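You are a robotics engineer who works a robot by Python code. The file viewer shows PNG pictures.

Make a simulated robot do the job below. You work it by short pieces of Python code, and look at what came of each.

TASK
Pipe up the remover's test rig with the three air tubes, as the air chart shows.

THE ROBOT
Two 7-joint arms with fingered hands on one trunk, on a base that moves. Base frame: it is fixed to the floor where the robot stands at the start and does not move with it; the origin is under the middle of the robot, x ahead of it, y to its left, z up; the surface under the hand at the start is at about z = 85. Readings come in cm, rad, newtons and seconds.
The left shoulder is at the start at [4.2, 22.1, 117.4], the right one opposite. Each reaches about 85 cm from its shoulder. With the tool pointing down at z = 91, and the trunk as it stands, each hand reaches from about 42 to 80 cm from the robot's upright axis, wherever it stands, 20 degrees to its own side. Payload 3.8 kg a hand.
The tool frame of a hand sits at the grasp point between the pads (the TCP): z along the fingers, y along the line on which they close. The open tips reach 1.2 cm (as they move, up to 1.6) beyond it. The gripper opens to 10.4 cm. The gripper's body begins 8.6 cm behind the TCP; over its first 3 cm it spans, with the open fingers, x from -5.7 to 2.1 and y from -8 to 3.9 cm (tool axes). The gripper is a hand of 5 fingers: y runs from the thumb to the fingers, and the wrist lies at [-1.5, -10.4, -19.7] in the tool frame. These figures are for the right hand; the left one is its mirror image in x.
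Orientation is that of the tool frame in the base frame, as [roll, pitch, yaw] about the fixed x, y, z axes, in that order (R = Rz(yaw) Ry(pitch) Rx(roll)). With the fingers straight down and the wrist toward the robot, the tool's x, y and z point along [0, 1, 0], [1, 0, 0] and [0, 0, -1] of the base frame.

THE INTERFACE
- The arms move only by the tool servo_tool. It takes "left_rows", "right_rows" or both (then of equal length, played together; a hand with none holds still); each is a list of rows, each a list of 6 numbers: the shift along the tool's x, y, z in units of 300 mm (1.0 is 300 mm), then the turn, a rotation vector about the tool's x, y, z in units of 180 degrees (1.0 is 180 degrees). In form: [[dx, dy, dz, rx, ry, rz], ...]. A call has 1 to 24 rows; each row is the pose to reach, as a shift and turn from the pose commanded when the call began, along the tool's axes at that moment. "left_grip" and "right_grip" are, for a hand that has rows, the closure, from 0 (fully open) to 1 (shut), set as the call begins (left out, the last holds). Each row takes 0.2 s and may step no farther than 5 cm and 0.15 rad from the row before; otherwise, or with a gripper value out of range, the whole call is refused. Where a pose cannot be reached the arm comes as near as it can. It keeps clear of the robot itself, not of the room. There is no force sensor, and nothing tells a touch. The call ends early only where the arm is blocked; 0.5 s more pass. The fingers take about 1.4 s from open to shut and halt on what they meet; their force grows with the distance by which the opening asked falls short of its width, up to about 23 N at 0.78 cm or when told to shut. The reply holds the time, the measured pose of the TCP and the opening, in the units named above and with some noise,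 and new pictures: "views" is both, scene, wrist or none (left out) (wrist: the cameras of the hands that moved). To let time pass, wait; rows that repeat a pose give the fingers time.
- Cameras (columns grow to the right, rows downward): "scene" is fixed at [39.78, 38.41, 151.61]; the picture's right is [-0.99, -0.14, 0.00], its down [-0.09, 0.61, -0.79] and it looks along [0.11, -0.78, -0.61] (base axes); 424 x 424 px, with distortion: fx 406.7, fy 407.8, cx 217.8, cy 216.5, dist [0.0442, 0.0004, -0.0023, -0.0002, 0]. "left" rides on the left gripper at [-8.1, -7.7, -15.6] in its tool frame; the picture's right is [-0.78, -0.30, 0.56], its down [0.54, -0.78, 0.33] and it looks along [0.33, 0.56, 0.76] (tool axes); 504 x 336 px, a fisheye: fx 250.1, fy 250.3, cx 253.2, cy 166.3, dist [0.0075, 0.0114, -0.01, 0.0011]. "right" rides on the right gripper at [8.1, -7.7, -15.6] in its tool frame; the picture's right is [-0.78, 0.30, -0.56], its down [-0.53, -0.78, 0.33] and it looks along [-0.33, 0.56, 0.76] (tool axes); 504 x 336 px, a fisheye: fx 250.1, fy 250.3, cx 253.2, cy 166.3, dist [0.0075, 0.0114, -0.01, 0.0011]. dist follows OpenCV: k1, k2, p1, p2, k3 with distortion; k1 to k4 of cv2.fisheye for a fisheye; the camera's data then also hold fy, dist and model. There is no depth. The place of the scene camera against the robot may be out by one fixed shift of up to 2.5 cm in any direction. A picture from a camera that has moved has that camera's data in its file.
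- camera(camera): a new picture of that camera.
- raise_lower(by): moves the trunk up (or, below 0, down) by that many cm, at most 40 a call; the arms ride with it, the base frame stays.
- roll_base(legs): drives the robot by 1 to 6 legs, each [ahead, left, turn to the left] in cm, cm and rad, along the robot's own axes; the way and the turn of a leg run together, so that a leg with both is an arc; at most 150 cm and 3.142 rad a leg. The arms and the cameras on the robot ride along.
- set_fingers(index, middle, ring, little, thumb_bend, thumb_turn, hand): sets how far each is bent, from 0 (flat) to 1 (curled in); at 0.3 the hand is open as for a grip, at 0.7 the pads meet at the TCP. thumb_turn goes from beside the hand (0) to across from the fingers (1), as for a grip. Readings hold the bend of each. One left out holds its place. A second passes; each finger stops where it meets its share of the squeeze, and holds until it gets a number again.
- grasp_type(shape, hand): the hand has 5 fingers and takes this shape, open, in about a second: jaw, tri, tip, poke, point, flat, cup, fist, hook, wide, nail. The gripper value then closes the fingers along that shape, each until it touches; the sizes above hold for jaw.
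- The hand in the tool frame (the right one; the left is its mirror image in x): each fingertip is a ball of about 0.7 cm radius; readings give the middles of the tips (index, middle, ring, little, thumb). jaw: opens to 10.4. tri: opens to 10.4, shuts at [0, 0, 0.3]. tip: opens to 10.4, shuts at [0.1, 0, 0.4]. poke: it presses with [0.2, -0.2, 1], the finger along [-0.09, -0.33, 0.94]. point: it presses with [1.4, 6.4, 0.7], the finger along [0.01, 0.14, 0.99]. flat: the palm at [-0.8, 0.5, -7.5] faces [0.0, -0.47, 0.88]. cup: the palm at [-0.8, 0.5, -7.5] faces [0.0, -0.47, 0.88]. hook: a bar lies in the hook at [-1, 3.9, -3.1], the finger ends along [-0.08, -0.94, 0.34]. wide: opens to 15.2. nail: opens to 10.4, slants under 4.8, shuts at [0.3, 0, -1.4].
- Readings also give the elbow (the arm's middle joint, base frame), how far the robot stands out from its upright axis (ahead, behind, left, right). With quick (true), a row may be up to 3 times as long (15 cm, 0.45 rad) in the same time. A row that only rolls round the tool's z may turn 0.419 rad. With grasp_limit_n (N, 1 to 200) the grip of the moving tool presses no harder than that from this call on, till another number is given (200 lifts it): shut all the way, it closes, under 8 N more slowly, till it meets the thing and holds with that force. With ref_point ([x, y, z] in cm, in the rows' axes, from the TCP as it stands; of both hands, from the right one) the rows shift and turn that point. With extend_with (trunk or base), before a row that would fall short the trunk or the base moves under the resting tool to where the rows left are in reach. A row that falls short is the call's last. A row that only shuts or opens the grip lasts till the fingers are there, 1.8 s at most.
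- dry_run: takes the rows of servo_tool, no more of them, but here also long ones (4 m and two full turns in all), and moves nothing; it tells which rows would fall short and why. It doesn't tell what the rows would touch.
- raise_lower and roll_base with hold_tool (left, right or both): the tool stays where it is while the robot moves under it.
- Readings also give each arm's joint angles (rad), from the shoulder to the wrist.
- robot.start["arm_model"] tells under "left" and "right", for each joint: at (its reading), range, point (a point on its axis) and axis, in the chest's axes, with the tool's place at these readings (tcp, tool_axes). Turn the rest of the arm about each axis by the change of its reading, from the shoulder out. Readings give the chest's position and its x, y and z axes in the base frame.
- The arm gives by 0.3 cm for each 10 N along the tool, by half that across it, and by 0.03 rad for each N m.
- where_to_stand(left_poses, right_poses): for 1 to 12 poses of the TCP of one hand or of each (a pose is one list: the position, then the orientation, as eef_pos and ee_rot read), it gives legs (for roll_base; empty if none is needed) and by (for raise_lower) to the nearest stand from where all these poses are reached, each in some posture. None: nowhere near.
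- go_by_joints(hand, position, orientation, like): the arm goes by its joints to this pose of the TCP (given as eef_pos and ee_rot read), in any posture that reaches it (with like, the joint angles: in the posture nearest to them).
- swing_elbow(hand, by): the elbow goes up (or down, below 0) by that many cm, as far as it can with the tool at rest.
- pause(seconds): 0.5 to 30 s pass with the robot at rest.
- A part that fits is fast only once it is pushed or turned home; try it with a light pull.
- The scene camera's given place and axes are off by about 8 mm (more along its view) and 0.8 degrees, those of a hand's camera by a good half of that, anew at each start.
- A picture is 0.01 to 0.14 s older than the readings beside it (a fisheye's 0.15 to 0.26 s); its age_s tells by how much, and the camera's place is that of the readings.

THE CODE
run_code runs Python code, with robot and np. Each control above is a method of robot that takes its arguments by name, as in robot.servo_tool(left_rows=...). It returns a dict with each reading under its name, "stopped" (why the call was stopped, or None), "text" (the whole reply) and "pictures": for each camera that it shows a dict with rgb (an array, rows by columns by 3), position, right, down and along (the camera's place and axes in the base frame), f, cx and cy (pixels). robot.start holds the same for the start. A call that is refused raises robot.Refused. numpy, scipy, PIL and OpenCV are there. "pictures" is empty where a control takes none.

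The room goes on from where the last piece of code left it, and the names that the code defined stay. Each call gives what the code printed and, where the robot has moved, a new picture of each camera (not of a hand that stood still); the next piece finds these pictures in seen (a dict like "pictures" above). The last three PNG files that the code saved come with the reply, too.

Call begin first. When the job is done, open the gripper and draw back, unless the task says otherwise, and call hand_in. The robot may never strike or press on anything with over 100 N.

Request:
begin()

```text
The code runs in /workdir/runs/start0.
time: 0.0
left_eef_pos: [58.29, -8.26, 109.61]
left_ee_rot: [-3.141, 0.0, 1.573]
left_grip_width: 10.36
left_shape: jaw
left_bend: [0.3, 0.3, 0.3, 0.3, 0.3, 0.97]
left_fingertips: [[-0.58, 5.8, 0.3], [1.1, 5.93, 0.4], [2.89, 6.04, 0.01], [4.29, 5.72, -1.9], [-0.02, -5.89, 0.11]]
left_joint angles: [1.419, -0.119, -0.812, 1.26, 0.401, -1.799, 0.834]
left_elbow: [32.58, 16.23, 111.76]
right_eef_pos: [31.5, -45.82, 112.05]
right_ee_rot: [3.141, 0.001, 1.571]
right_grip_width: 10.35
right_shape: jaw
right_bend: [0.3, 0.3, 0.3, 0.3, 0.3, 0.97]
right_fingertips: [[0.63, 5.89, 0.29], [-1.15, 5.82, 0.41], [-2.78, 5.96, 0.02], [-4.32, 5.68, -1.88], [0.03, -5.91, 0.24]]
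right_joint angles: [0.056, 0.977, 1.035, 2.203, 1.328, -2.011, 0.113]
right_elbow: [5.06, -47.54, 103.2]
trunk travel left (down, up): [-25.0, 20.6]
robot x, y, heading: [0.07, 0.19, -0.002]
stands out: [65.9, 31.6, 30.0, 54.0]
chest position: [0.3, -0.02, 117.74]
chest axes: [[0.9936, 0.0, -0.113], [0.0, 1.0, 0.0001], [0.113, -0.0001, 0.9936]]
at 0 s; pictures: scene, right, left
```

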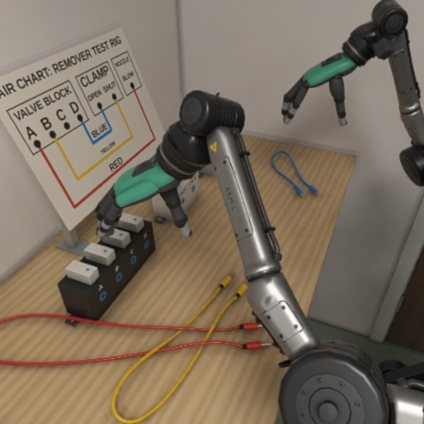

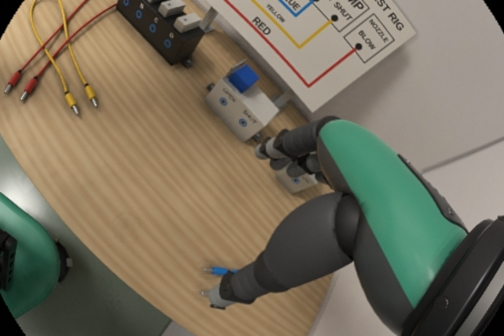

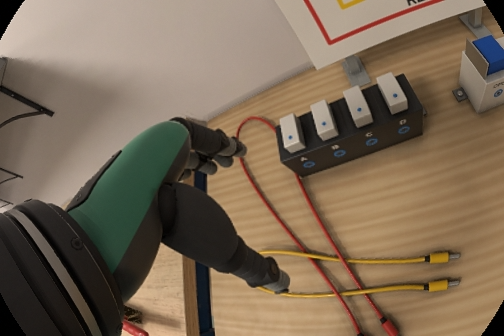

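```python
import numpy as np, cv2
from PIL import Image
print(robot.start.keys())
for k,v in robot.start['pictures'].items():
    print(k,{a:b for a,b in v.items() if a!='rgb'})
print(robot.start['arm_model'])
def save(p,name,s=2,crop=None):
    im=p['rgb'] if isinstance(p,dict) else p
    if crop: im=im[crop[1]:crop[3],crop[0]:crop[2]]
    im=cv2.resize(np.ascontiguousarray(im),None,fx=s,fy=s,interpolation=cv2.INTER_CUBIC)
    Image.fromarray(im).save(name)
P0=robot.start['pictures']
save(P0['scene'],'s.png',3);save(P0['left'],'l.png',3);save(P0['right'],'r.png',3)
```

```text
dict_keys(['stopped', 'text', 'time', 'left_eef_pos', 'left_ee_rot', 'left_grip_width', 'left_shape', 'left_bend', 'left_fingertips', 'left_joint angles', 'left_elbow', 'right_eef_pos', 'right_ee_rot', 'right_grip_width', 'right_shape', 'right_bend', 'right_fingertips', 'right_joint angles', 'right_elbow', 'trunk travel left (down, up)', 'robot x, y, heading', 'stands out', 'chest position', 'chest axes', 'pictures', 'arm_model'])
scene {'position': array([ 39.78,  38.41, 151.61]), 'right': array([-0.9896, -0.1438,  0.    ]), 'down': array([-0.088 ,  0.6057, -0.7908]), 'along': array([ 0.1138, -0.7826, -0.6121]), 'f': 406.7, 'cx': 217.8, 'cy': 216.5, 'fy': 407.8, 'dist': array([ 0.0442,  0.0004, -0.0023, -0.0002,  0.    ]), 'model': 'radial', 'age_s': 0.019}
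right {'position': array([ 23.76, -37.57, 127.61]), 'right': array([ 0.2961, -0.777 ,  0.5555]), 'down': array([-0.778 , -0.5336, -0.3316]), 'along': array([ 0.5541, -0.334 , -0.7625]), 'f': 250.1, 'cx': 253.2, 'cy': 166.3, 'fy': 250.3, 'dist': array([ 0.0075,  0.0114, -0.01  ,  0.0011]), 'model': 'fisheye', 'age_s': 0.21}
left {'position': array([ 50.54, -16.31, 125.1 ]), 'right': array([-0.2953, -0.7765, -0.5567]), 'down': array([-0.7782,  0.5335, -0.3313]), 'along': array([ 0.5543,  0.3353, -0.7617]), 'f': 250.1, 'cx': 253.2, 'cy': 166.3, 'fy': 250.3, 'dist': array([ 0.0075,  0.0114, -0.01  ,  0.0011]), 'model': 'fisheye', 'age_s': 0.238}
{'left': {'at': [1.41913, -0.11781, -0.81105, 1.25978, 0.40143, -1.79978, 0.83462], 'range': [[-1.15192, 2.96706], [-0.40143, 2.56563], [-2.56563, 2.56563], [0.03491, 2.51327], [-2.86234, 2.86234], [-2.00713, 2.00713], [-3.00197, 3.00197]], 'point': [[3.97, 15.23, 0.02], [3.97, 22.13, 0.02], [12.57, 21.1, -1.29], [32.7, 16.56, -2.3], [38.79, 9.31, 3.1], [45.91, -6.78, 16.81], [49.69, -6.77, 12.82]], 'axis': [[0.0, -1.0, 0.0001], [0.1509, 0.0001, 0.9886], [-0.9817, 0.1176, 0.1498], [-0.1895, -0.6841, -0.7044], [-0.3191, 0.7213, -0.6147], [-0.5372, -0.672, -0.5097], [-0.6879, -0.0005, 0.7258]], 'slides': [False, False, False, False, False, False, False], 'tcp': [58.51, -8.27, -1.61], 'tool_axes': [[-0.0009, 1.0, -0.0001], [0.9936, 0.0009, 0.1126], [0.1126, 0.0, -0.9936]]}, 'right': {'at': [0.0562, 0.97808, 1.03533, 2.20226, 1.3282, -2.0101, 0.11275], 'range': [[-1.15192, 2.96706], [-0.40143, 2.56563], [-2.56563, 2.56563], [0.03491, 2.51327], [-2.86234, 2.86234], [-2.00713, 2.00713], [-3.00197, 3.00197]], 'point': [[3.97, -15.19, 0.03], [3.97, -22.09, 0.03], [4.25, -29.36, -4.86], [6.28, -47.74, -14.06], [10.95, -49.49, -4.37], [18.99,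 -47.21, 16.31], [22.77, -47.21, 12.32]], 'axis': [[0.0, -1.0, 0.0001], [-0.9984, 0.0, -0.0564], [0.0315, -0.8296, -0.5575], [-0.8825, -0.2849, 0.3741], [0.3602, 0.102, 0.9273], [0.0815, -0.9936, 0.0776], [0.6879, -0.0003, -0.7258]], 'slides': [False, False, False, False, False, False, False], 'tcp': [31.59, -45.72, -2.11], 'tool_axes': [[0.0002, 1.0, -0.0002], [0.9936, -0.0001, 0.1126], [0.1126, -0.0003, -0.9936]]}}
at 0 s; pictures: s.png, l.png, r.png
```

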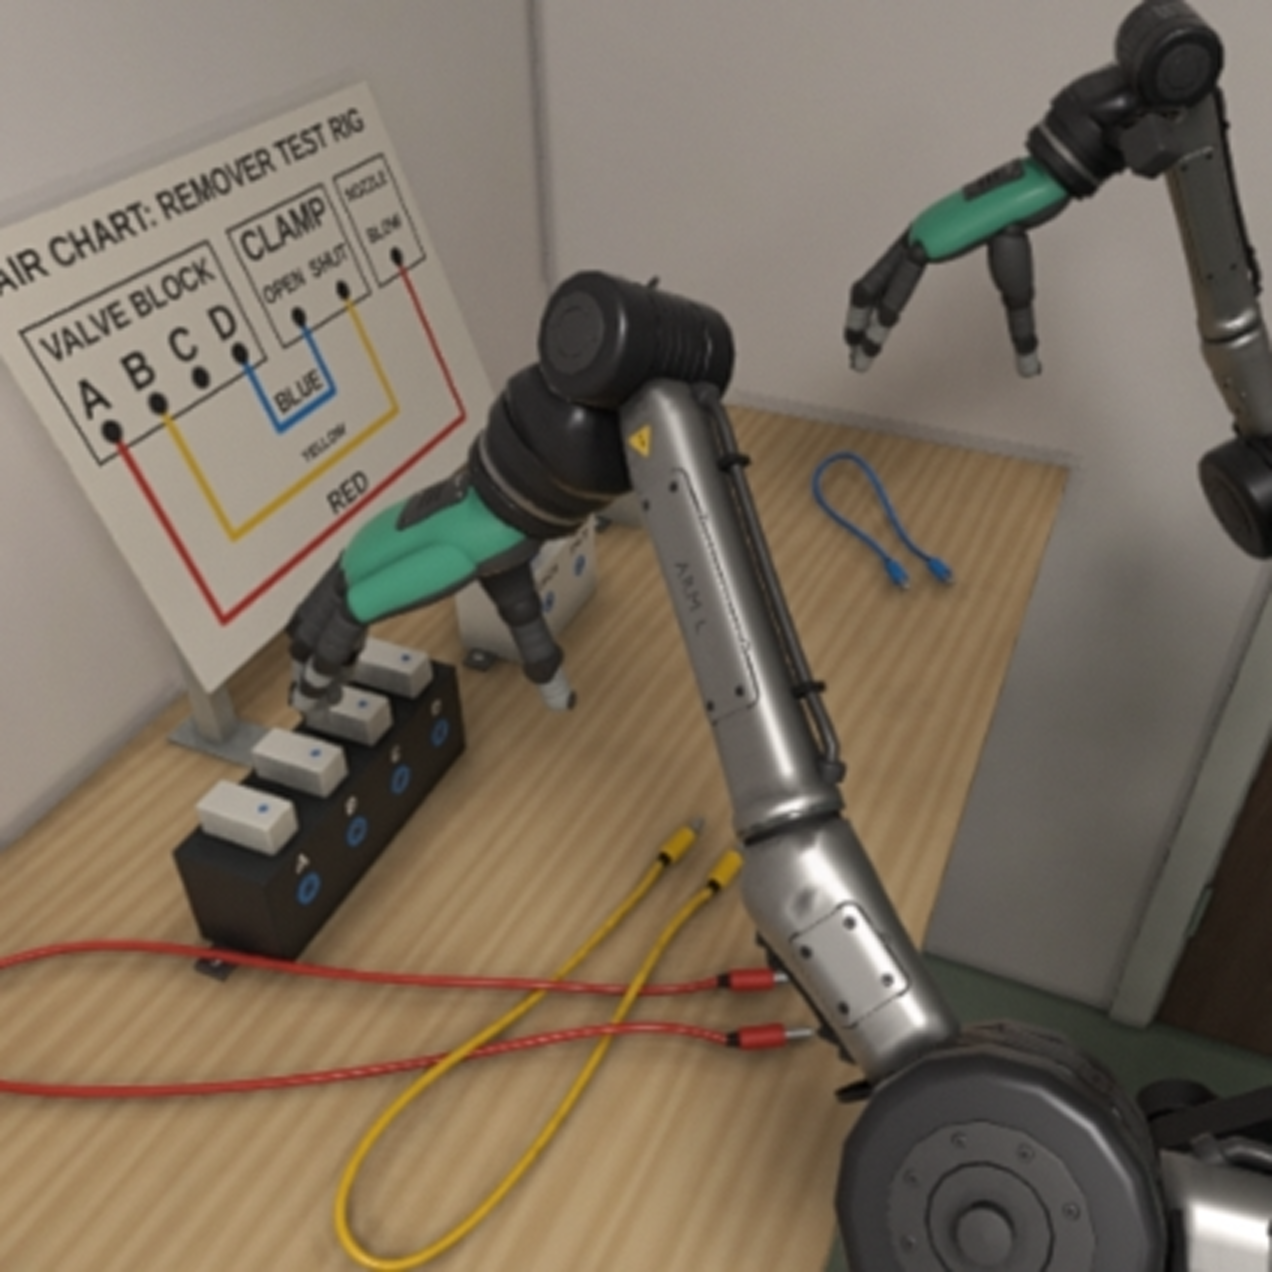

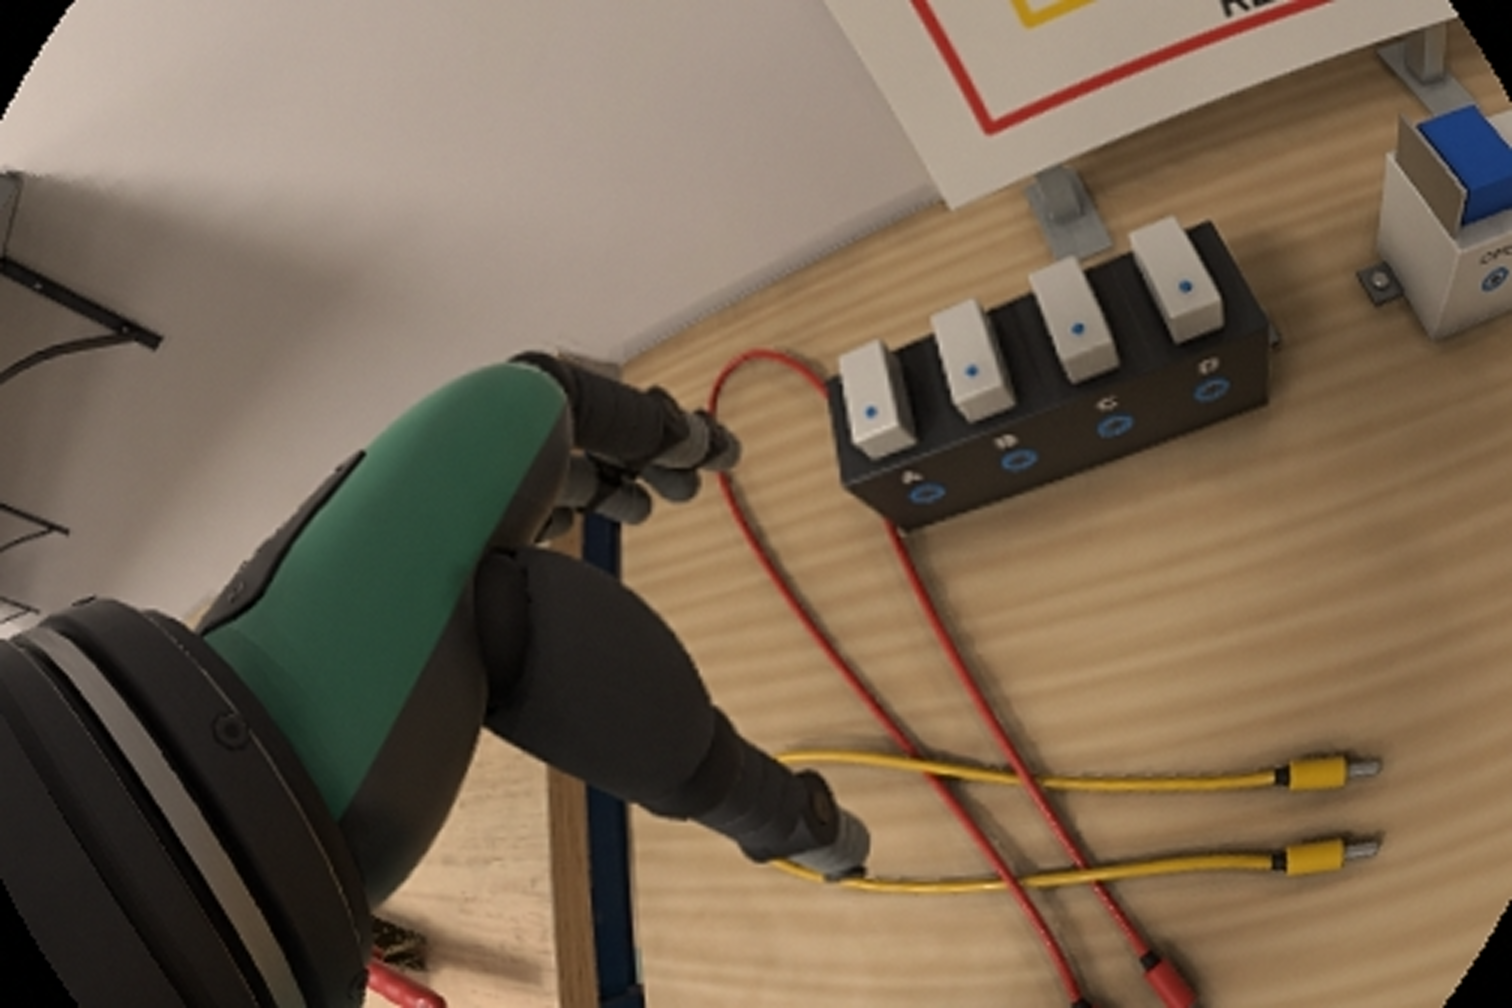

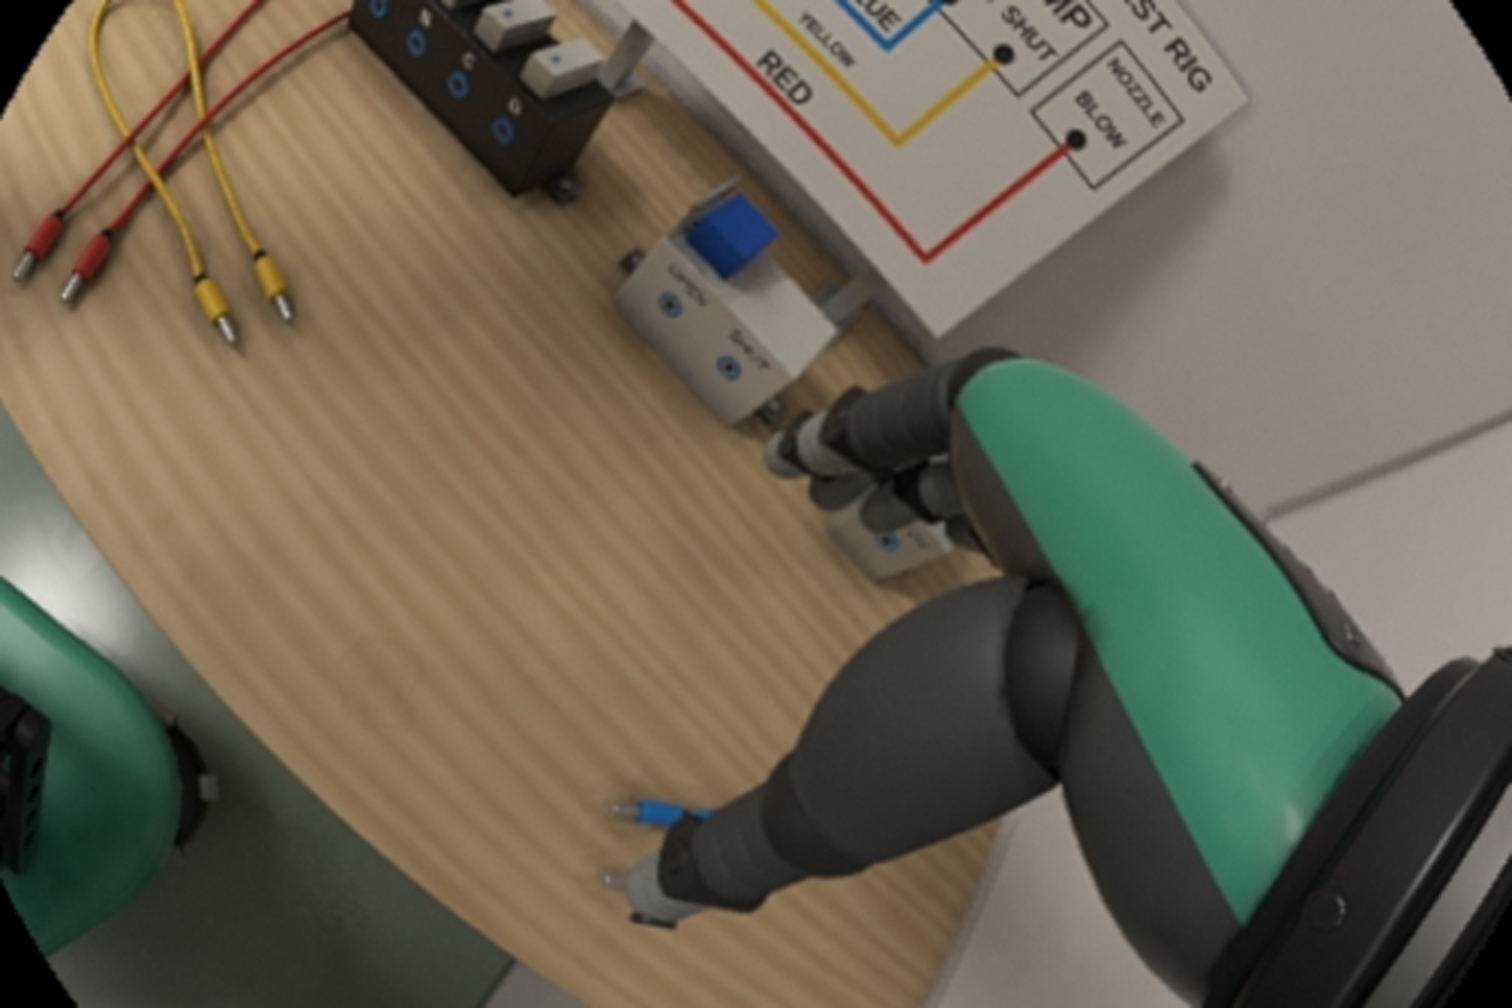

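```python
from scipy.spatial.transform import Rotation as Rot
np.set_printoptions(precision=2,suppress=True,linewidth=150)
def Kof(p): return np.array([[p['f'],0,p['cx']],[0,p['fy'],p['cy']],[0,0,1.]])
def Rc(p): return np.array([p['right'],p['down'],p['along']]).T
def ray(p,u,v):
    pt=np.array([[[u,v]]],float)
    if p['model']=='fisheye':
        xd=(u-p['cx'])/p['f'];yd=(v-p['cy'])/p['fy'];td=np.hypot(xd,yd);t=td;k=p['dist']
        for _ in range(30):
            t=td/(1+k[0]*t**2+k[1]*t**4+k[2]*t**6+k[3]*t**8)
        d=np.array([np.sin(t)*xd/max(td,1e-9),np.sin(t)*yd/max(td,1e-9),np.cos(t)])
    else:
        n=cv2.undistortPoints(pt,Kof(p),np.array(p['dist']))[0,0];d=np.array([n[0],n[1],1.])
    d=Rc(p)@d
    return d/np.linalg.norm(d)
def proj(p,X):
    X=np.atleast_2d(np.array(X,float));c=(X-p['position'])@Rc(p)
    if p['model']=='fisheye':
        r=np.hypot(c[:,0],c[:,1]);t=np.arctan2(r,c[:,2]);k=p['dist']
        td=t*(1+k[0]*t**2+k[1]*t**4+k[2]*t**6+k[3]*t**8)
        o=np.stack([p['cx']+p['f']*td*c[:,0]/np.maximum(r,1e-9),p['cy']+p['fy']*td*c[:,1]/np.maximum(r,1e-9)],1)
    else:
        o=cv2.projectPoints(c,np.zeros(3),np.zeros(3),Kof(p),np.array(p['dist']))[0][:,0]
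    return o if len(o)>1 else o[0]
def onz(p,u,v,z):
    d=ray(p,u,v);return p['position']+d*(z-p['position'][2])/d[2]
def tri(obs):
    A=np.zeros((3,3));b=np.zeros(3)
    for p,u,v in obs:
        d=ray(p,u,v);M=np.eye(3)-np.outer(d,d);A+=M;b+=M@p['position']
    X=np.linalg.solve(A,b)
    return X,[np.round(proj(p,X)-[u,v],1) for p,u,v in obs]
def f3(u,v,s=3): return ((u+.5)/s-.5,(v+.5)/s-.5)
S,L,R=P0['scene'],P0['left'],P0['right']
pts={'A':[(S,308,888),(L,927,493),(R,378,5)],'B':[(S,356,830),(L,1019,460),(R,416,42)],'C':[(S,400,779),(L,1115,426),(R,458,84)],'D':[(S,439,731),(L,1212,390),(R,503,130)],
'OPEN':[(S,548,602),(L,1495,279),(R,670,304)],'SHUT':[(S,580,565),(R,729,368)],
'y1':[(S,678,845),(L,1318,773),(R,270,275)],'y2':[(S,725,870),(L,1314,857),(R,212,298)],
'r1':[(S,752,979),(L,1170,985),(R,92,258)],'r2':[(S,762,1036),(R,42,237)],'b1':[(S,895,571),(R,660,813)]}
for k,o in pts.items():
    print(k,*tri([(p,*f3(u,v)) for p,u,v in o]))
print(onz(S,*f3(938,568),85.6), onz(R,*f3(886,540),90))
for uv in [(1070,465),(830,1250),(730,405),(0,850),(850,455),(390,1265),(0,960),(0,1085)]: print(uv,onz(S,*f3(*uv),85))
```

```text
A [ 68.9  -10.21  91.44] [array([1.4, 2.3]), array([0.3, 3. ]), array([ 3.8, -2. ])]
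B [ 67.5  -15.26  91.61] [array([1.3, 2.5]), array([1.1, 2.8]), array([ 3.8, -2.4])]
C [ 66.14 -20.31  91.6 ] [array([0.9, 2.7]), array([2.2, 2.3]), array([ 3.4, -2.8])]
D [ 64.84 -25.4   91.6 ] [array([0.7, 3.2]), array([3.1, 1.8]), array([ 3.4, -3.2])]
OPEN [ 60.62 -42.39  91.24] [array([-0.3,  4.1]), array([4.9, 0.7]), array([ 3.1, -3.3])]
SHUT [ 58.42 -48.2   91.71] [array([1.9, 2.7]), array([ 3.5, -2.4])]
y1 [ 46.94 -20.46  87.78] [array([-1.4,  2.5]), array([3.3, 6.8]), array([ 4.7, -2.7])]
y2 [ 43.49 -18.67  87.67] [array([-1.6,  2.7]), array([3.4, 7.3]), array([ 4.8, -2.7])]
r1 [ 40.95 -10.2   87.34] [array([-1.8,  2.6]), array([2.5, 7.5]), array([ 4.7, -2.2])]
r2 [39.3  -6.18 87.93] [array([2.2, 1. ]), array([ 1.8, -1.5])]
b1 [ 30.82 -55.68  89.23] [array([2.2, 1.1]), array([ 2.6, -2.9])]
[ 26.83 -62.74  85.6 ] [ 54.55 -64.63  90.  ]
(1070, 465) [ 11.71 -86.15  85.  ]
(830, 1250) [35.09  4.41 85.  ]
(730, 405) [ 50.09 -95.51  85.  ]
(0, 850) [ 95.9  -16.37  85.  ]
(850, 455) [ 35.62 -85.17  85.  ]
(390, 1265) [58.47  8.58 85.  ]
(0, 960) [90.36 -7.23 85.  ]
(0, 1085) [85.11  1.36 85.  ]
at 0 s; pictures: none, as the robot has not moved
```

```python
import time
rs=[robot.camera(camera='left') for i in range(6)]
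print(rs[0]['text'])
print(rs[0].keys())
np.set_printoptions(precision=4,suppress=True,linewidth=150)
for r in rs:
    p=r['pictures']['left']
    print(r.get('left_eef_pos'),r.get('left_ee_rot'),p['position'],p['along'],p['right'])
```

```text
taken
dict_keys(['stopped', 'text', 'taken', 'pictures'])
None None [ 50.54 -16.31 125.1 ] [ 0.5543  0.3353 -0.7617] [-0.2953 -0.7765 -0.5567]
None None [ 50.54 -16.31 125.1 ] [ 0.5543  0.3353 -0.7617] [-0.2953 -0.7765 -0.5567]
None None [ 50.54 -16.31 125.1 ] [ 0.5543  0.3353 -0.7617] [-0.2953 -0.7765 -0.5567]
None None [ 50.54 -16.31 125.1 ] [ 0.5543  0.3353 -0.7617] [-0.2953 -0.7765 -0.5567]
None None [ 50.54 -16.31 125.1 ] [ 0.5543  0.3353 -0.7617] [-0.2953 -0.7765 -0.5567]
None None [ 50.54 -16.31 125.1 ] [ 0.5543  0.3353 -0.7617] [-0.2953 -0.7765 -0.5567]
at 0 s; pictures: none, as the robot has not moved
```

```python
def Rrpy(e): return Rot.from_euler('xyz',e).as_matrix()
for i in range(6):
    r=robot.pause(seconds=0.5); p=robot.camera(camera='left')['pictures']['left']
    Rt=Rrpy(r['left_ee_rot'])
    print(np.array(r['left_eef_pos']),np.array(r['left_ee_rot']),p['position'],p['along'], (p['position']-r['left_eef_pos'])@Rt, r['robot x, y, heading'])
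print(Rt.T@Rc(p))
print(r['text'])
import os; print(os.listdir('.'))
```

```text
[ 58.3   -8.25 109.61] [-3.141  0.     1.573] [ 50.54 -16.3  125.11] [ 0.5543  0.3354 -0.7617] [ -8.0329  -7.7869 -15.4954] [0.07, 0.19, -0.002]
[ 58.29  -8.26 109.61] [-3.141  0.     1.573] [ 50.54 -16.31 125.11] [ 0.5543  0.3354 -0.7617] [ -8.0329  -7.7769 -15.4954] [0.07, 0.19, -0.002]
[ 58.29  -8.26 109.61] [-3.141  0.     1.573] [ 50.54 -16.31 125.11] [ 0.5543  0.3353 -0.7617] [ -8.0329  -7.7769 -15.4954] [0.07, 0.19, -0.002]
[ 58.29  -8.26 109.61] [-3.141  0.     1.571] [ 50.54 -16.31 125.11] [ 0.5543  0.3353 -0.7617] [ -8.0484  -7.7608 -15.4954] [0.07, 0.19, -0.002]
[ 58.29  -8.26 109.61] [-3.141  0.     1.573] [ 50.54 -16.31 125.11] [ 0.5543  0.3353 -0.7617] [ -8.0329  -7.7769 -15.4954] [0.07, 0.19, -0.002]
[ 58.29  -8.26 109.61] [-3.141  0.     1.573] [ 50.54 -16.31 125.11] [ 0.5543  0.3354 -0.7617] [ -8.0329  -7.7769 -15.4954] [0.07, 0.19, -0.002]
[[-0.7758  0.5352  0.3342]
 [-0.2966 -0.7768  0.5555]
 [ 0.5569  0.3319  0.7614]]
time: 3.1
left_eef_pos: [58.29, -8.26, 109.61]
left_ee_rot: [-3.141, 0.0, 1.573]
left_grip_width: 10.36
left_shape: jaw
left_bend: [0.3, 0.3, 0.3, 0.3, 0.3, 0.97]
left_fingertips: [[-0.58, 5.8, 0.3], [1.1, 5.93, 0.4], [2.89, 6.04, 0.01], [4.29, 5.72, -1.9], [-0.02, -5.89, 0.11]]
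left_joint angles: [1.419, -0.119, -0.812, 1.26, 0.401, -1.799, 0.834]
left_elbow: [32.58, 16.23, 111.76]
right_eef_pos: [31.49, -45.82, 112.05]
right_ee_rot: [3.141, 0.001, 1.571]
right_grip_width: 10.35
right_shape: jaw
right_bend: [0.3, 0.3, 0.3, 0.3, 0.3, 0.97]
right_fingertips: [[0.63, 5.89, 0.29], [-1.15, 5.82, 0.41], [-2.78, 5.96, 0.02], [-4.32, 5.68, -1.88], [0.03, -5.91, 0.24]]
right_joint angles: [0.056, 0.977, 1.035, 2.203, 1.328, -2.011, 0.113]
right_elbow: [5.06, -47.54, 103.2]
trunk travel left (down, up): [-25.0, 20.6]
robot x, y, heading: [0.07, 0.19, -0.002]
stands out: [65.9, 31.6, 30.0, 54.0]
chest position: [0.29, -0.02, 117.74]
chest axes: [[0.9936, 0.0, -0.1129], [0.0, 1.0, 0.0002], [0.1129, -0.0002, 0.9936]]
['now.json', '.link', 'r.png', '.new', '.mark', 's.png', '.shown', 'l.png', 'printed.txt', 'pics']
at 3 s; pictures: scene
```

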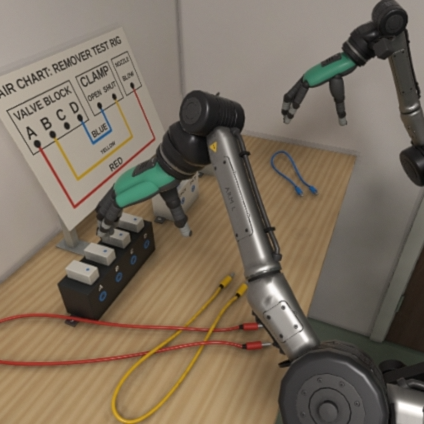

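```python
np.set_printoptions(precision=2,suppress=True,linewidth=170)
ST={'r':r}
def upd(r):
    if 'left_eef_pos' in r: ST['r']=r
    if r.get('stopped'): print('STOPPED:',r['stopped'])
    return r
def pose(h):
    r=ST['r'];return np.array(r[h+'_eef_pos'],float),Rrpy(r[h+'_ee_rot'])
CMD={h:pose(h) for h in ('left','right')}
def sync(h=None):
    for k in ([h] if h else ['left','right']): CMD[k]=pose(k)
def row(p0,R0,p,Rm):
    return list(R0.T@(p-p0)/30.)+list(Rot.from_matrix(R0.T@Rm).as_rotvec()/np.pi)
def interp(p0,R0,p1,R1,step=3.,astep=0.12,nmin=1):
    rv=Rot.from_matrix(R0.T@R1).as_rotvec()
    n=int(max(nmin,np.ceil(np.linalg.norm(p1-p0)/step),np.ceil(np.linalg.norm(rv)/astep)))
    return [(p0+(p1-p0)*i/n,R0@Rot.from_rotvec(rv*i/n).as_matrix()) for i in range(1,n+1)]
def play(h,way,**kw):
    r=None
    for i in range(0,len(way),24):
        ch=way[i:i+24];p0,R0=CMD[h]
        rows=[row(p0,R0,p,Rm) for p,Rm in ch]
        r=upd(robot.servo_tool(**{h+'_rows':rows},**kw))
        CMD[h]=(ch[-1][0].copy(),ch[-1][1].copy())
        pm,Rm=pose(h)
        e=np.linalg.norm(pm-CMD[h][0]);ea=Rot.from_matrix(Rm.T@CMD[h][1]).magnitude()
        if r.get('stopped') or e>1.0 or ea>0.08:
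            print('!! short',h,e,ea,r['text'][:600]);sync(h);r['bad']=True;break
    return r
def mv(h,p=None,Rm=None,d=None,step=3.,astep=0.12,grip=None,nmin=1,hold=0,**kw):
    p0,R0=CMD[h]
    p1=p0.copy() if p is None else np.array(p,float)
    if d is not None: p1=p1+np.array(d,float)
    R1=R0 if Rm is None else Rm
    if grip is not None: kw[h+'_grip']=grip
    way=interp(p0,R0,p1,R1,step,astep,nmin);way+=[way[-1]]*hold
    return play(h,way,**kw)
def dry(h,targets):
    p0,R0=CMD[h]
    rows=[row(p0,R0,np.array(p,float),Rm) for p,Rm in targets]
    return robot.dry_run(**{h+'_rows':rows})['text']
def show(h):
    r=ST['r'];p,Rm=pose(h)
    print(h,'pos',p,'err',p-CMD[h][0],'rot err',np.degrees(Rot.from_matrix(Rm@CMD[h][1].T).as_rotvec()),'w',r[h+'_grip_width'],'q',r[h+'_joint angles'],'elbow',r[h+'_elbow'])
def Rz(a): return Rot.from_euler('z',a,degrees=True).as_matrix()
def Ry(a): return Rot.from_euler('y',a,degrees=True).as_matrix()
def Rx(a): return Rot.from_euler('x',a,degrees=True).as_matrix()
RD=np.array([[0,1,0],[1,0,0],[0,0,-1.]]).T
def snap(c,n=1):
    ps=[robot.camera(camera=c)['pictures'][c] for i in range(n)]
    p=dict(ps[-1])
    if n>1: p['rgb']=np.clip(np.mean([q['rgb'].astype(float) for q in ps],0)+.5,0,255).astype(np.uint8)
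    p['cam']=c;p['rd']=ST['r']
    return p
for k,o in {'chart bl':[(S,205,692),(L,950,208)],'chart redL':[(S,223,620),(L,990,130)],'chart redR':[(S,464,415),(R,926,260)],'blowdot':[(S,397,257),(R,1076,139)],'chart tr':[(S,368,82),(R,1250,100)],
 'blk top FL':[(S,268,900),(L,845,484)],'blk top FR':[(S,456,668),(L,1268,320)],'dotA':[(S,263,808),(L,871,411)],'dotD':[(S,405,659),(L,1185,286),(R,553,59)],'blk bot FR':[(S,465,748),(L,1267,403),(R,516,195)]}.items():
    print(k,*tri([(p,*f3(u,v)) for p,u,v in o]))
```

```text
chart bl [ 78.36 -19.8   98.77] [array([1.6, 1.7]), array([-1.3, -2.8])]
chart redL [ 77.89 -23.38 102.03] [array([1.8, 2.3]), array([-1.6, -3.8])]
chart redR [ 69.91 -55.22 101.4 ] [array([1.3, 3.6]), array([ 3.9, -2. ])]
blowdot [ 74.79 -56.53 114.54] [array([0.6, 3.8]), array([ 3.7, -1.5])]
chart tr [ 77.69 -62.79 126.16] [array([-0.1,  3.6]), array([ 3.2, -0.9])]
blk top FL [70.45 -7.4  94.2 ] [array([-1.7, -1. ]), array([1.1, 2. ])]
blk top FR [ 63.99 -27.73  96.75] [array([-0.7, -0.3]), array([0.7, 1.1])]
dotA [ 71.09 -11.05  97.94] [array([0.6, 0.5]), array([-0.5, -1. ])]
dotD [ 66.71 -25.78  97.76] [array([0.9, 3.5]), array([3. , 1.6]), array([ 3.6, -3.2])]
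blk bot FR [ 64.29 -28.56  87.3 ] [array([0.1, 2.6]), array([3.1, 1.7]), array([ 2.6, -2.7])]
at 3 s; pictures: none, as the robot has not moved
```

```python
CAL={'left':[],'right':[]}
CAL['left'].append(snap('left',2)); CAL['right'].append(snap('right',2))
poses=[((50,-10,104),Rz(-35)@RD),((52,-16,100),Rz(-45)@Ry(-25)@RD),((50,-4,104),Rz(-75)@Ry(-15)@RD),((50,-18,104),Rz(-10)@Ry(-25)@RD)]
print(dry('left',poses))
```

```text
every row is in reach
left fingertips at the last pose, as now bent (base frame): [[55.1, -19.5, 106.2], [55.6, -17.9, 106.1], [55.8, -16.2, 106.5], [55.0, -14.5, 108.1], [44.8, -17.1, 101.3]]
at 3 s; pictures: scene
```

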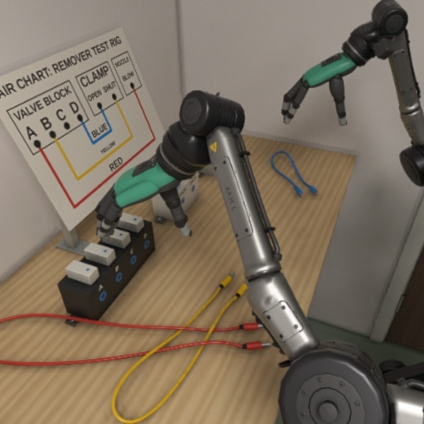

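```python
for i,(p,Rm) in enumerate(poses):
    mv('left',p,Rm); upd(robot.pause(seconds=0.5)); show('left')
    CAL['left'].append(snap('left',2))
def grid(ps,name,s=1.5,cols=2):
    ims=[cv2.resize(p['rgb'] if isinstance(p,dict) else p,None,fx=s,fy=s,interpolation=cv2.INTER_CUBIC) for p in ps]
    while len(ims)%cols: ims.append(np.zeros_like(ims[0]))
    Image.fromarray(np.vstack([np.hstack(ims[i:i+cols]) for i in range(0,len(ims),cols)])).save(name)
grid(CAL['left'][1:],'g.png')
```

```text
left pos [ 49.95 -10.25 104.06] err [-0.05 -0.25  0.06] rot err [-0.09 -0.12 -0.23] w 10.34 q [1.333, 0.173, -1.009, 1.679, 0.833, -1.552, 0.602] elbow [32.16, 24.78, 108.69]
left pos [ 51.92 -16.    99.83] err [-0.08  0.   -0.17] rot err [ 0.03  0.19 -0.14] w 10.34 q [1.117, 0.253, -1.101, 1.775, 0.527, -0.988, 0.569] elbow [29.26, 27.12, 102.98]
left pos [ 50.25  -3.99 103.97] err [ 0.25  0.01 -0.03] rot err [-0.07 -0.14  0.13] w 10.34 q [1.253, 0.543, -0.949, 1.73, 1.508, -1.117, -0.316] elbow [28.83, 35.26, 107.9]
left pos [ 49.77 -18.14 103.93] err [-0.23 -0.14 -0.07] rot err [ 0.19 -0.22  0.04] w 10.34 q [1.323, -0.044, -1.288, 1.696, 0.157, -1.628, 1.229] elbow [31.59, 17.97, 107.9]
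at 12 s; pictures: scene, left, g.png
```

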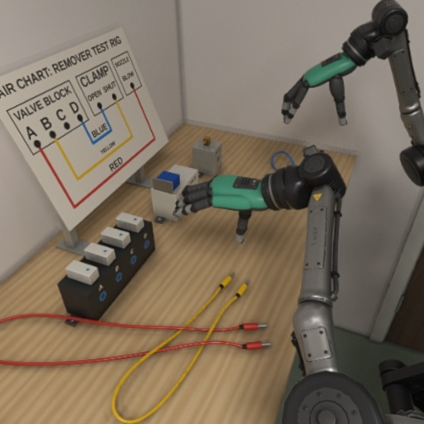

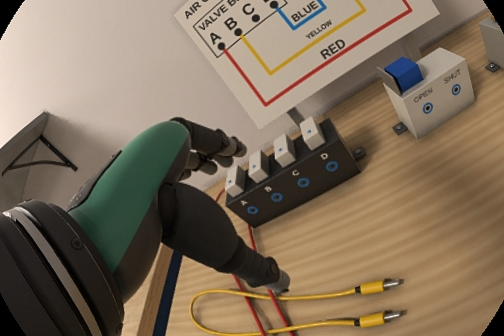

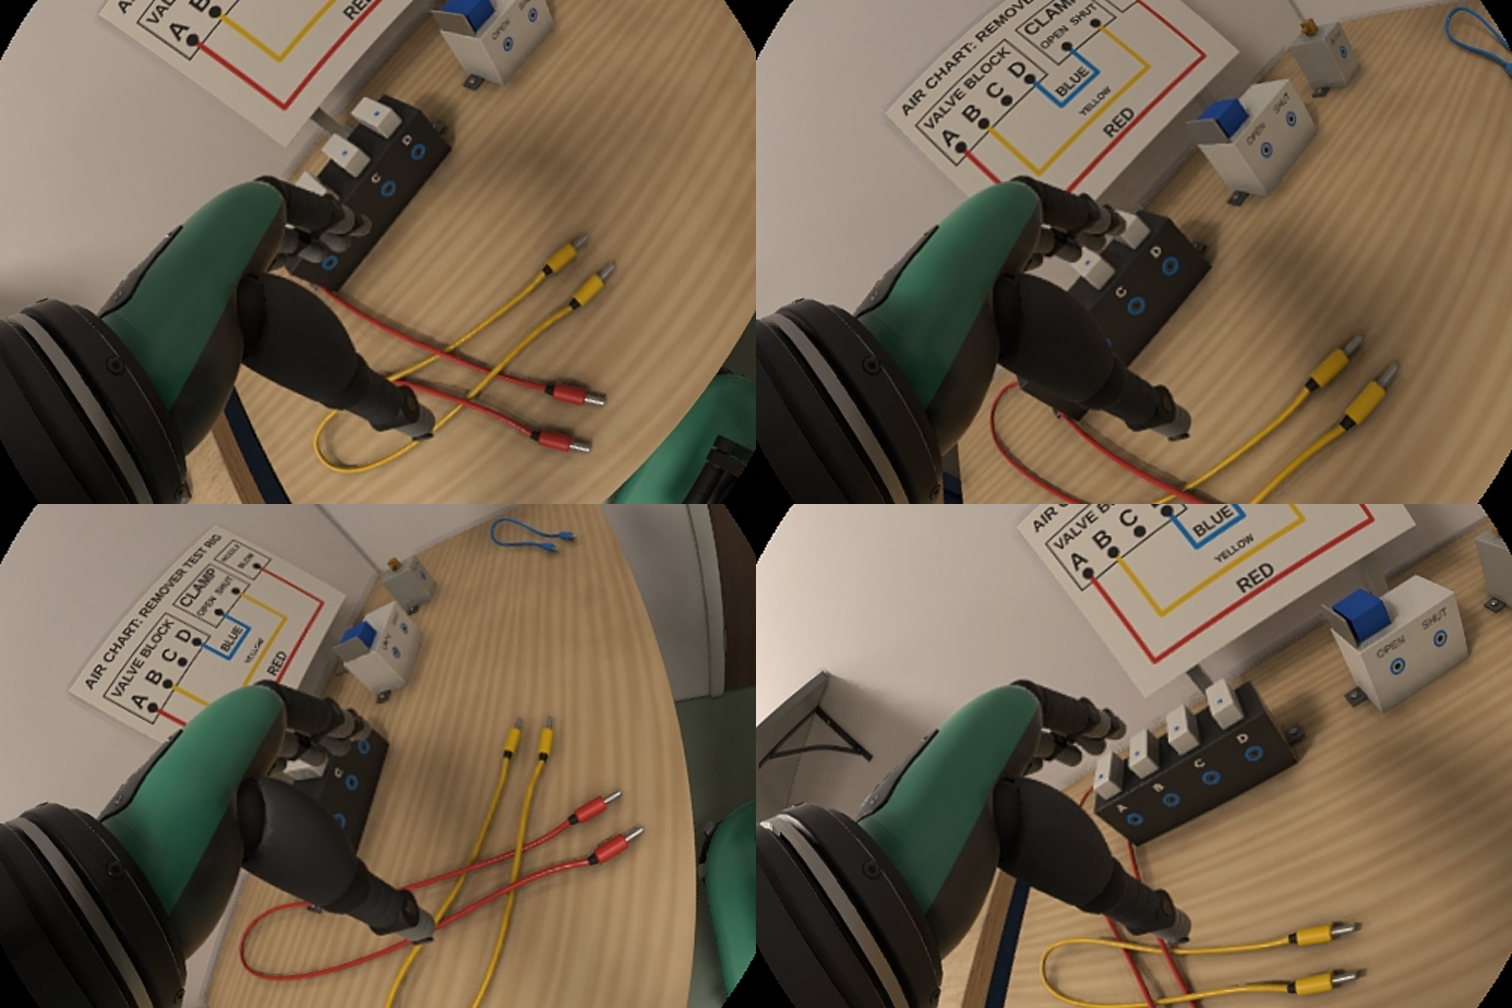

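```python
mv('left',(48,12,108),Rz(-45)@Ry(-20)@RD); upd(robot.pause(seconds=0.5)); show('left')
CAL['left'].append(snap('left',2))
poses=[((40,-45,106),Rz(10)@Ry(-20)@RD),((44,-50,100),Rz(20)@Ry(-30)@RD),((48,-35,102),Rz(-20)@Ry(-20)@RD),((50,-25,102),Rz(30)@Ry(-25)@RD),((46,-45,104),Rz(-50)@Ry(-15)@RD)]
print(dry('right',poses))
```

```text
left pos [ 48.06  11.72 107.83] err [ 0.06 -0.28 -0.17] rot err [-0.14 -0.06  0.03] w 10.34 q [1.115, 1.152, -0.775, 2.199, 1.365, -0.932, 0.199] elbow [17.05, 47.97, 111.64]
every row is in reach
right fingertips at the last pose, as now bent (base frame): [[50.1, -48.9, 105.3], [48.8, -50.1, 105.2], [47.5, -51.1, 105.6], [45.9, -51.5, 107.4], [42.3, -40.6, 102.4]]
at 15 s; pictures: scene, left
```

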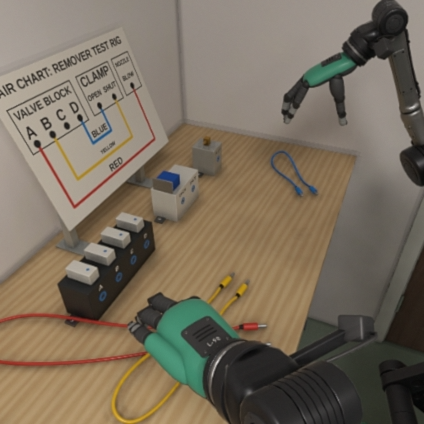

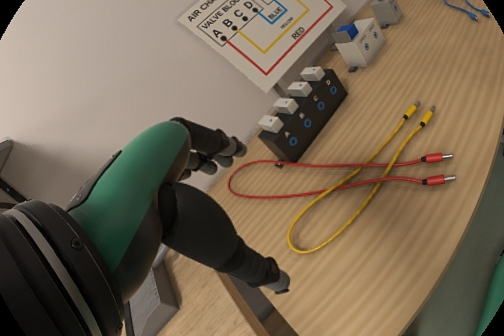

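```python
SC=snap('scene',6)
for i,(p,Rm) in enumerate(poses):
    mv('right',p,Rm); upd(robot.pause(seconds=0.5)); show('right')
    CAL['right'].append(snap('right',2))
grid(CAL['right'],'g.png')
```

```text
right pos [ 40.19 -44.88 106.1 ] err [0.19 0.12 0.1 ] rot err [0.23 0.01 0.1 ] w 10.36 q [-0.08, 0.735, 0.93, 2.189, 1.271, -1.464, -0.208] elbow [2.21, -43.55, 97.52]
right pos [ 44.17 -49.87  99.74] err [ 0.17  0.13 -0.26] rot err [ 0.16  0.24 -0.16] w 10.36 q [-0.003, 0.642, 0.857, 1.829, 1.456, -1.314, -0.728] elbow [3.56, -41.62, 95.14]
right pos [ 47.94 -35.14 101.94] err [-0.06 -0.14 -0.06] rot err [-0.11  0.19 -0.16] w 10.36 q [0.209, 0.665, 0.182, 2.372, 0.288, -1.567, 0.565] elbow [9.15, -40.46, 95.36]
right pos [ 49.9  -24.83 102.02] err [-0.1   0.17  0.02] rot err [ 0.21 -0.03 -0.08] w 10.36 q [0.222, 0.71, 0.209, 2.199, 1.093, -1.189, -0.15] elbow [9.36, -41.39, 96.22]
right pos [ 45.79 -44.97 103.93] err [-0.21  0.03 -0.07] rot err [ 0.14  0.12 -0.12] w 10.36 q [0.36, 0.771, 0.176, 2.213, 0.138, -1.88, 0.812] elbow [12.2, -42.85, 98.33]
at 26 s; pictures: scene, right, g.png
```

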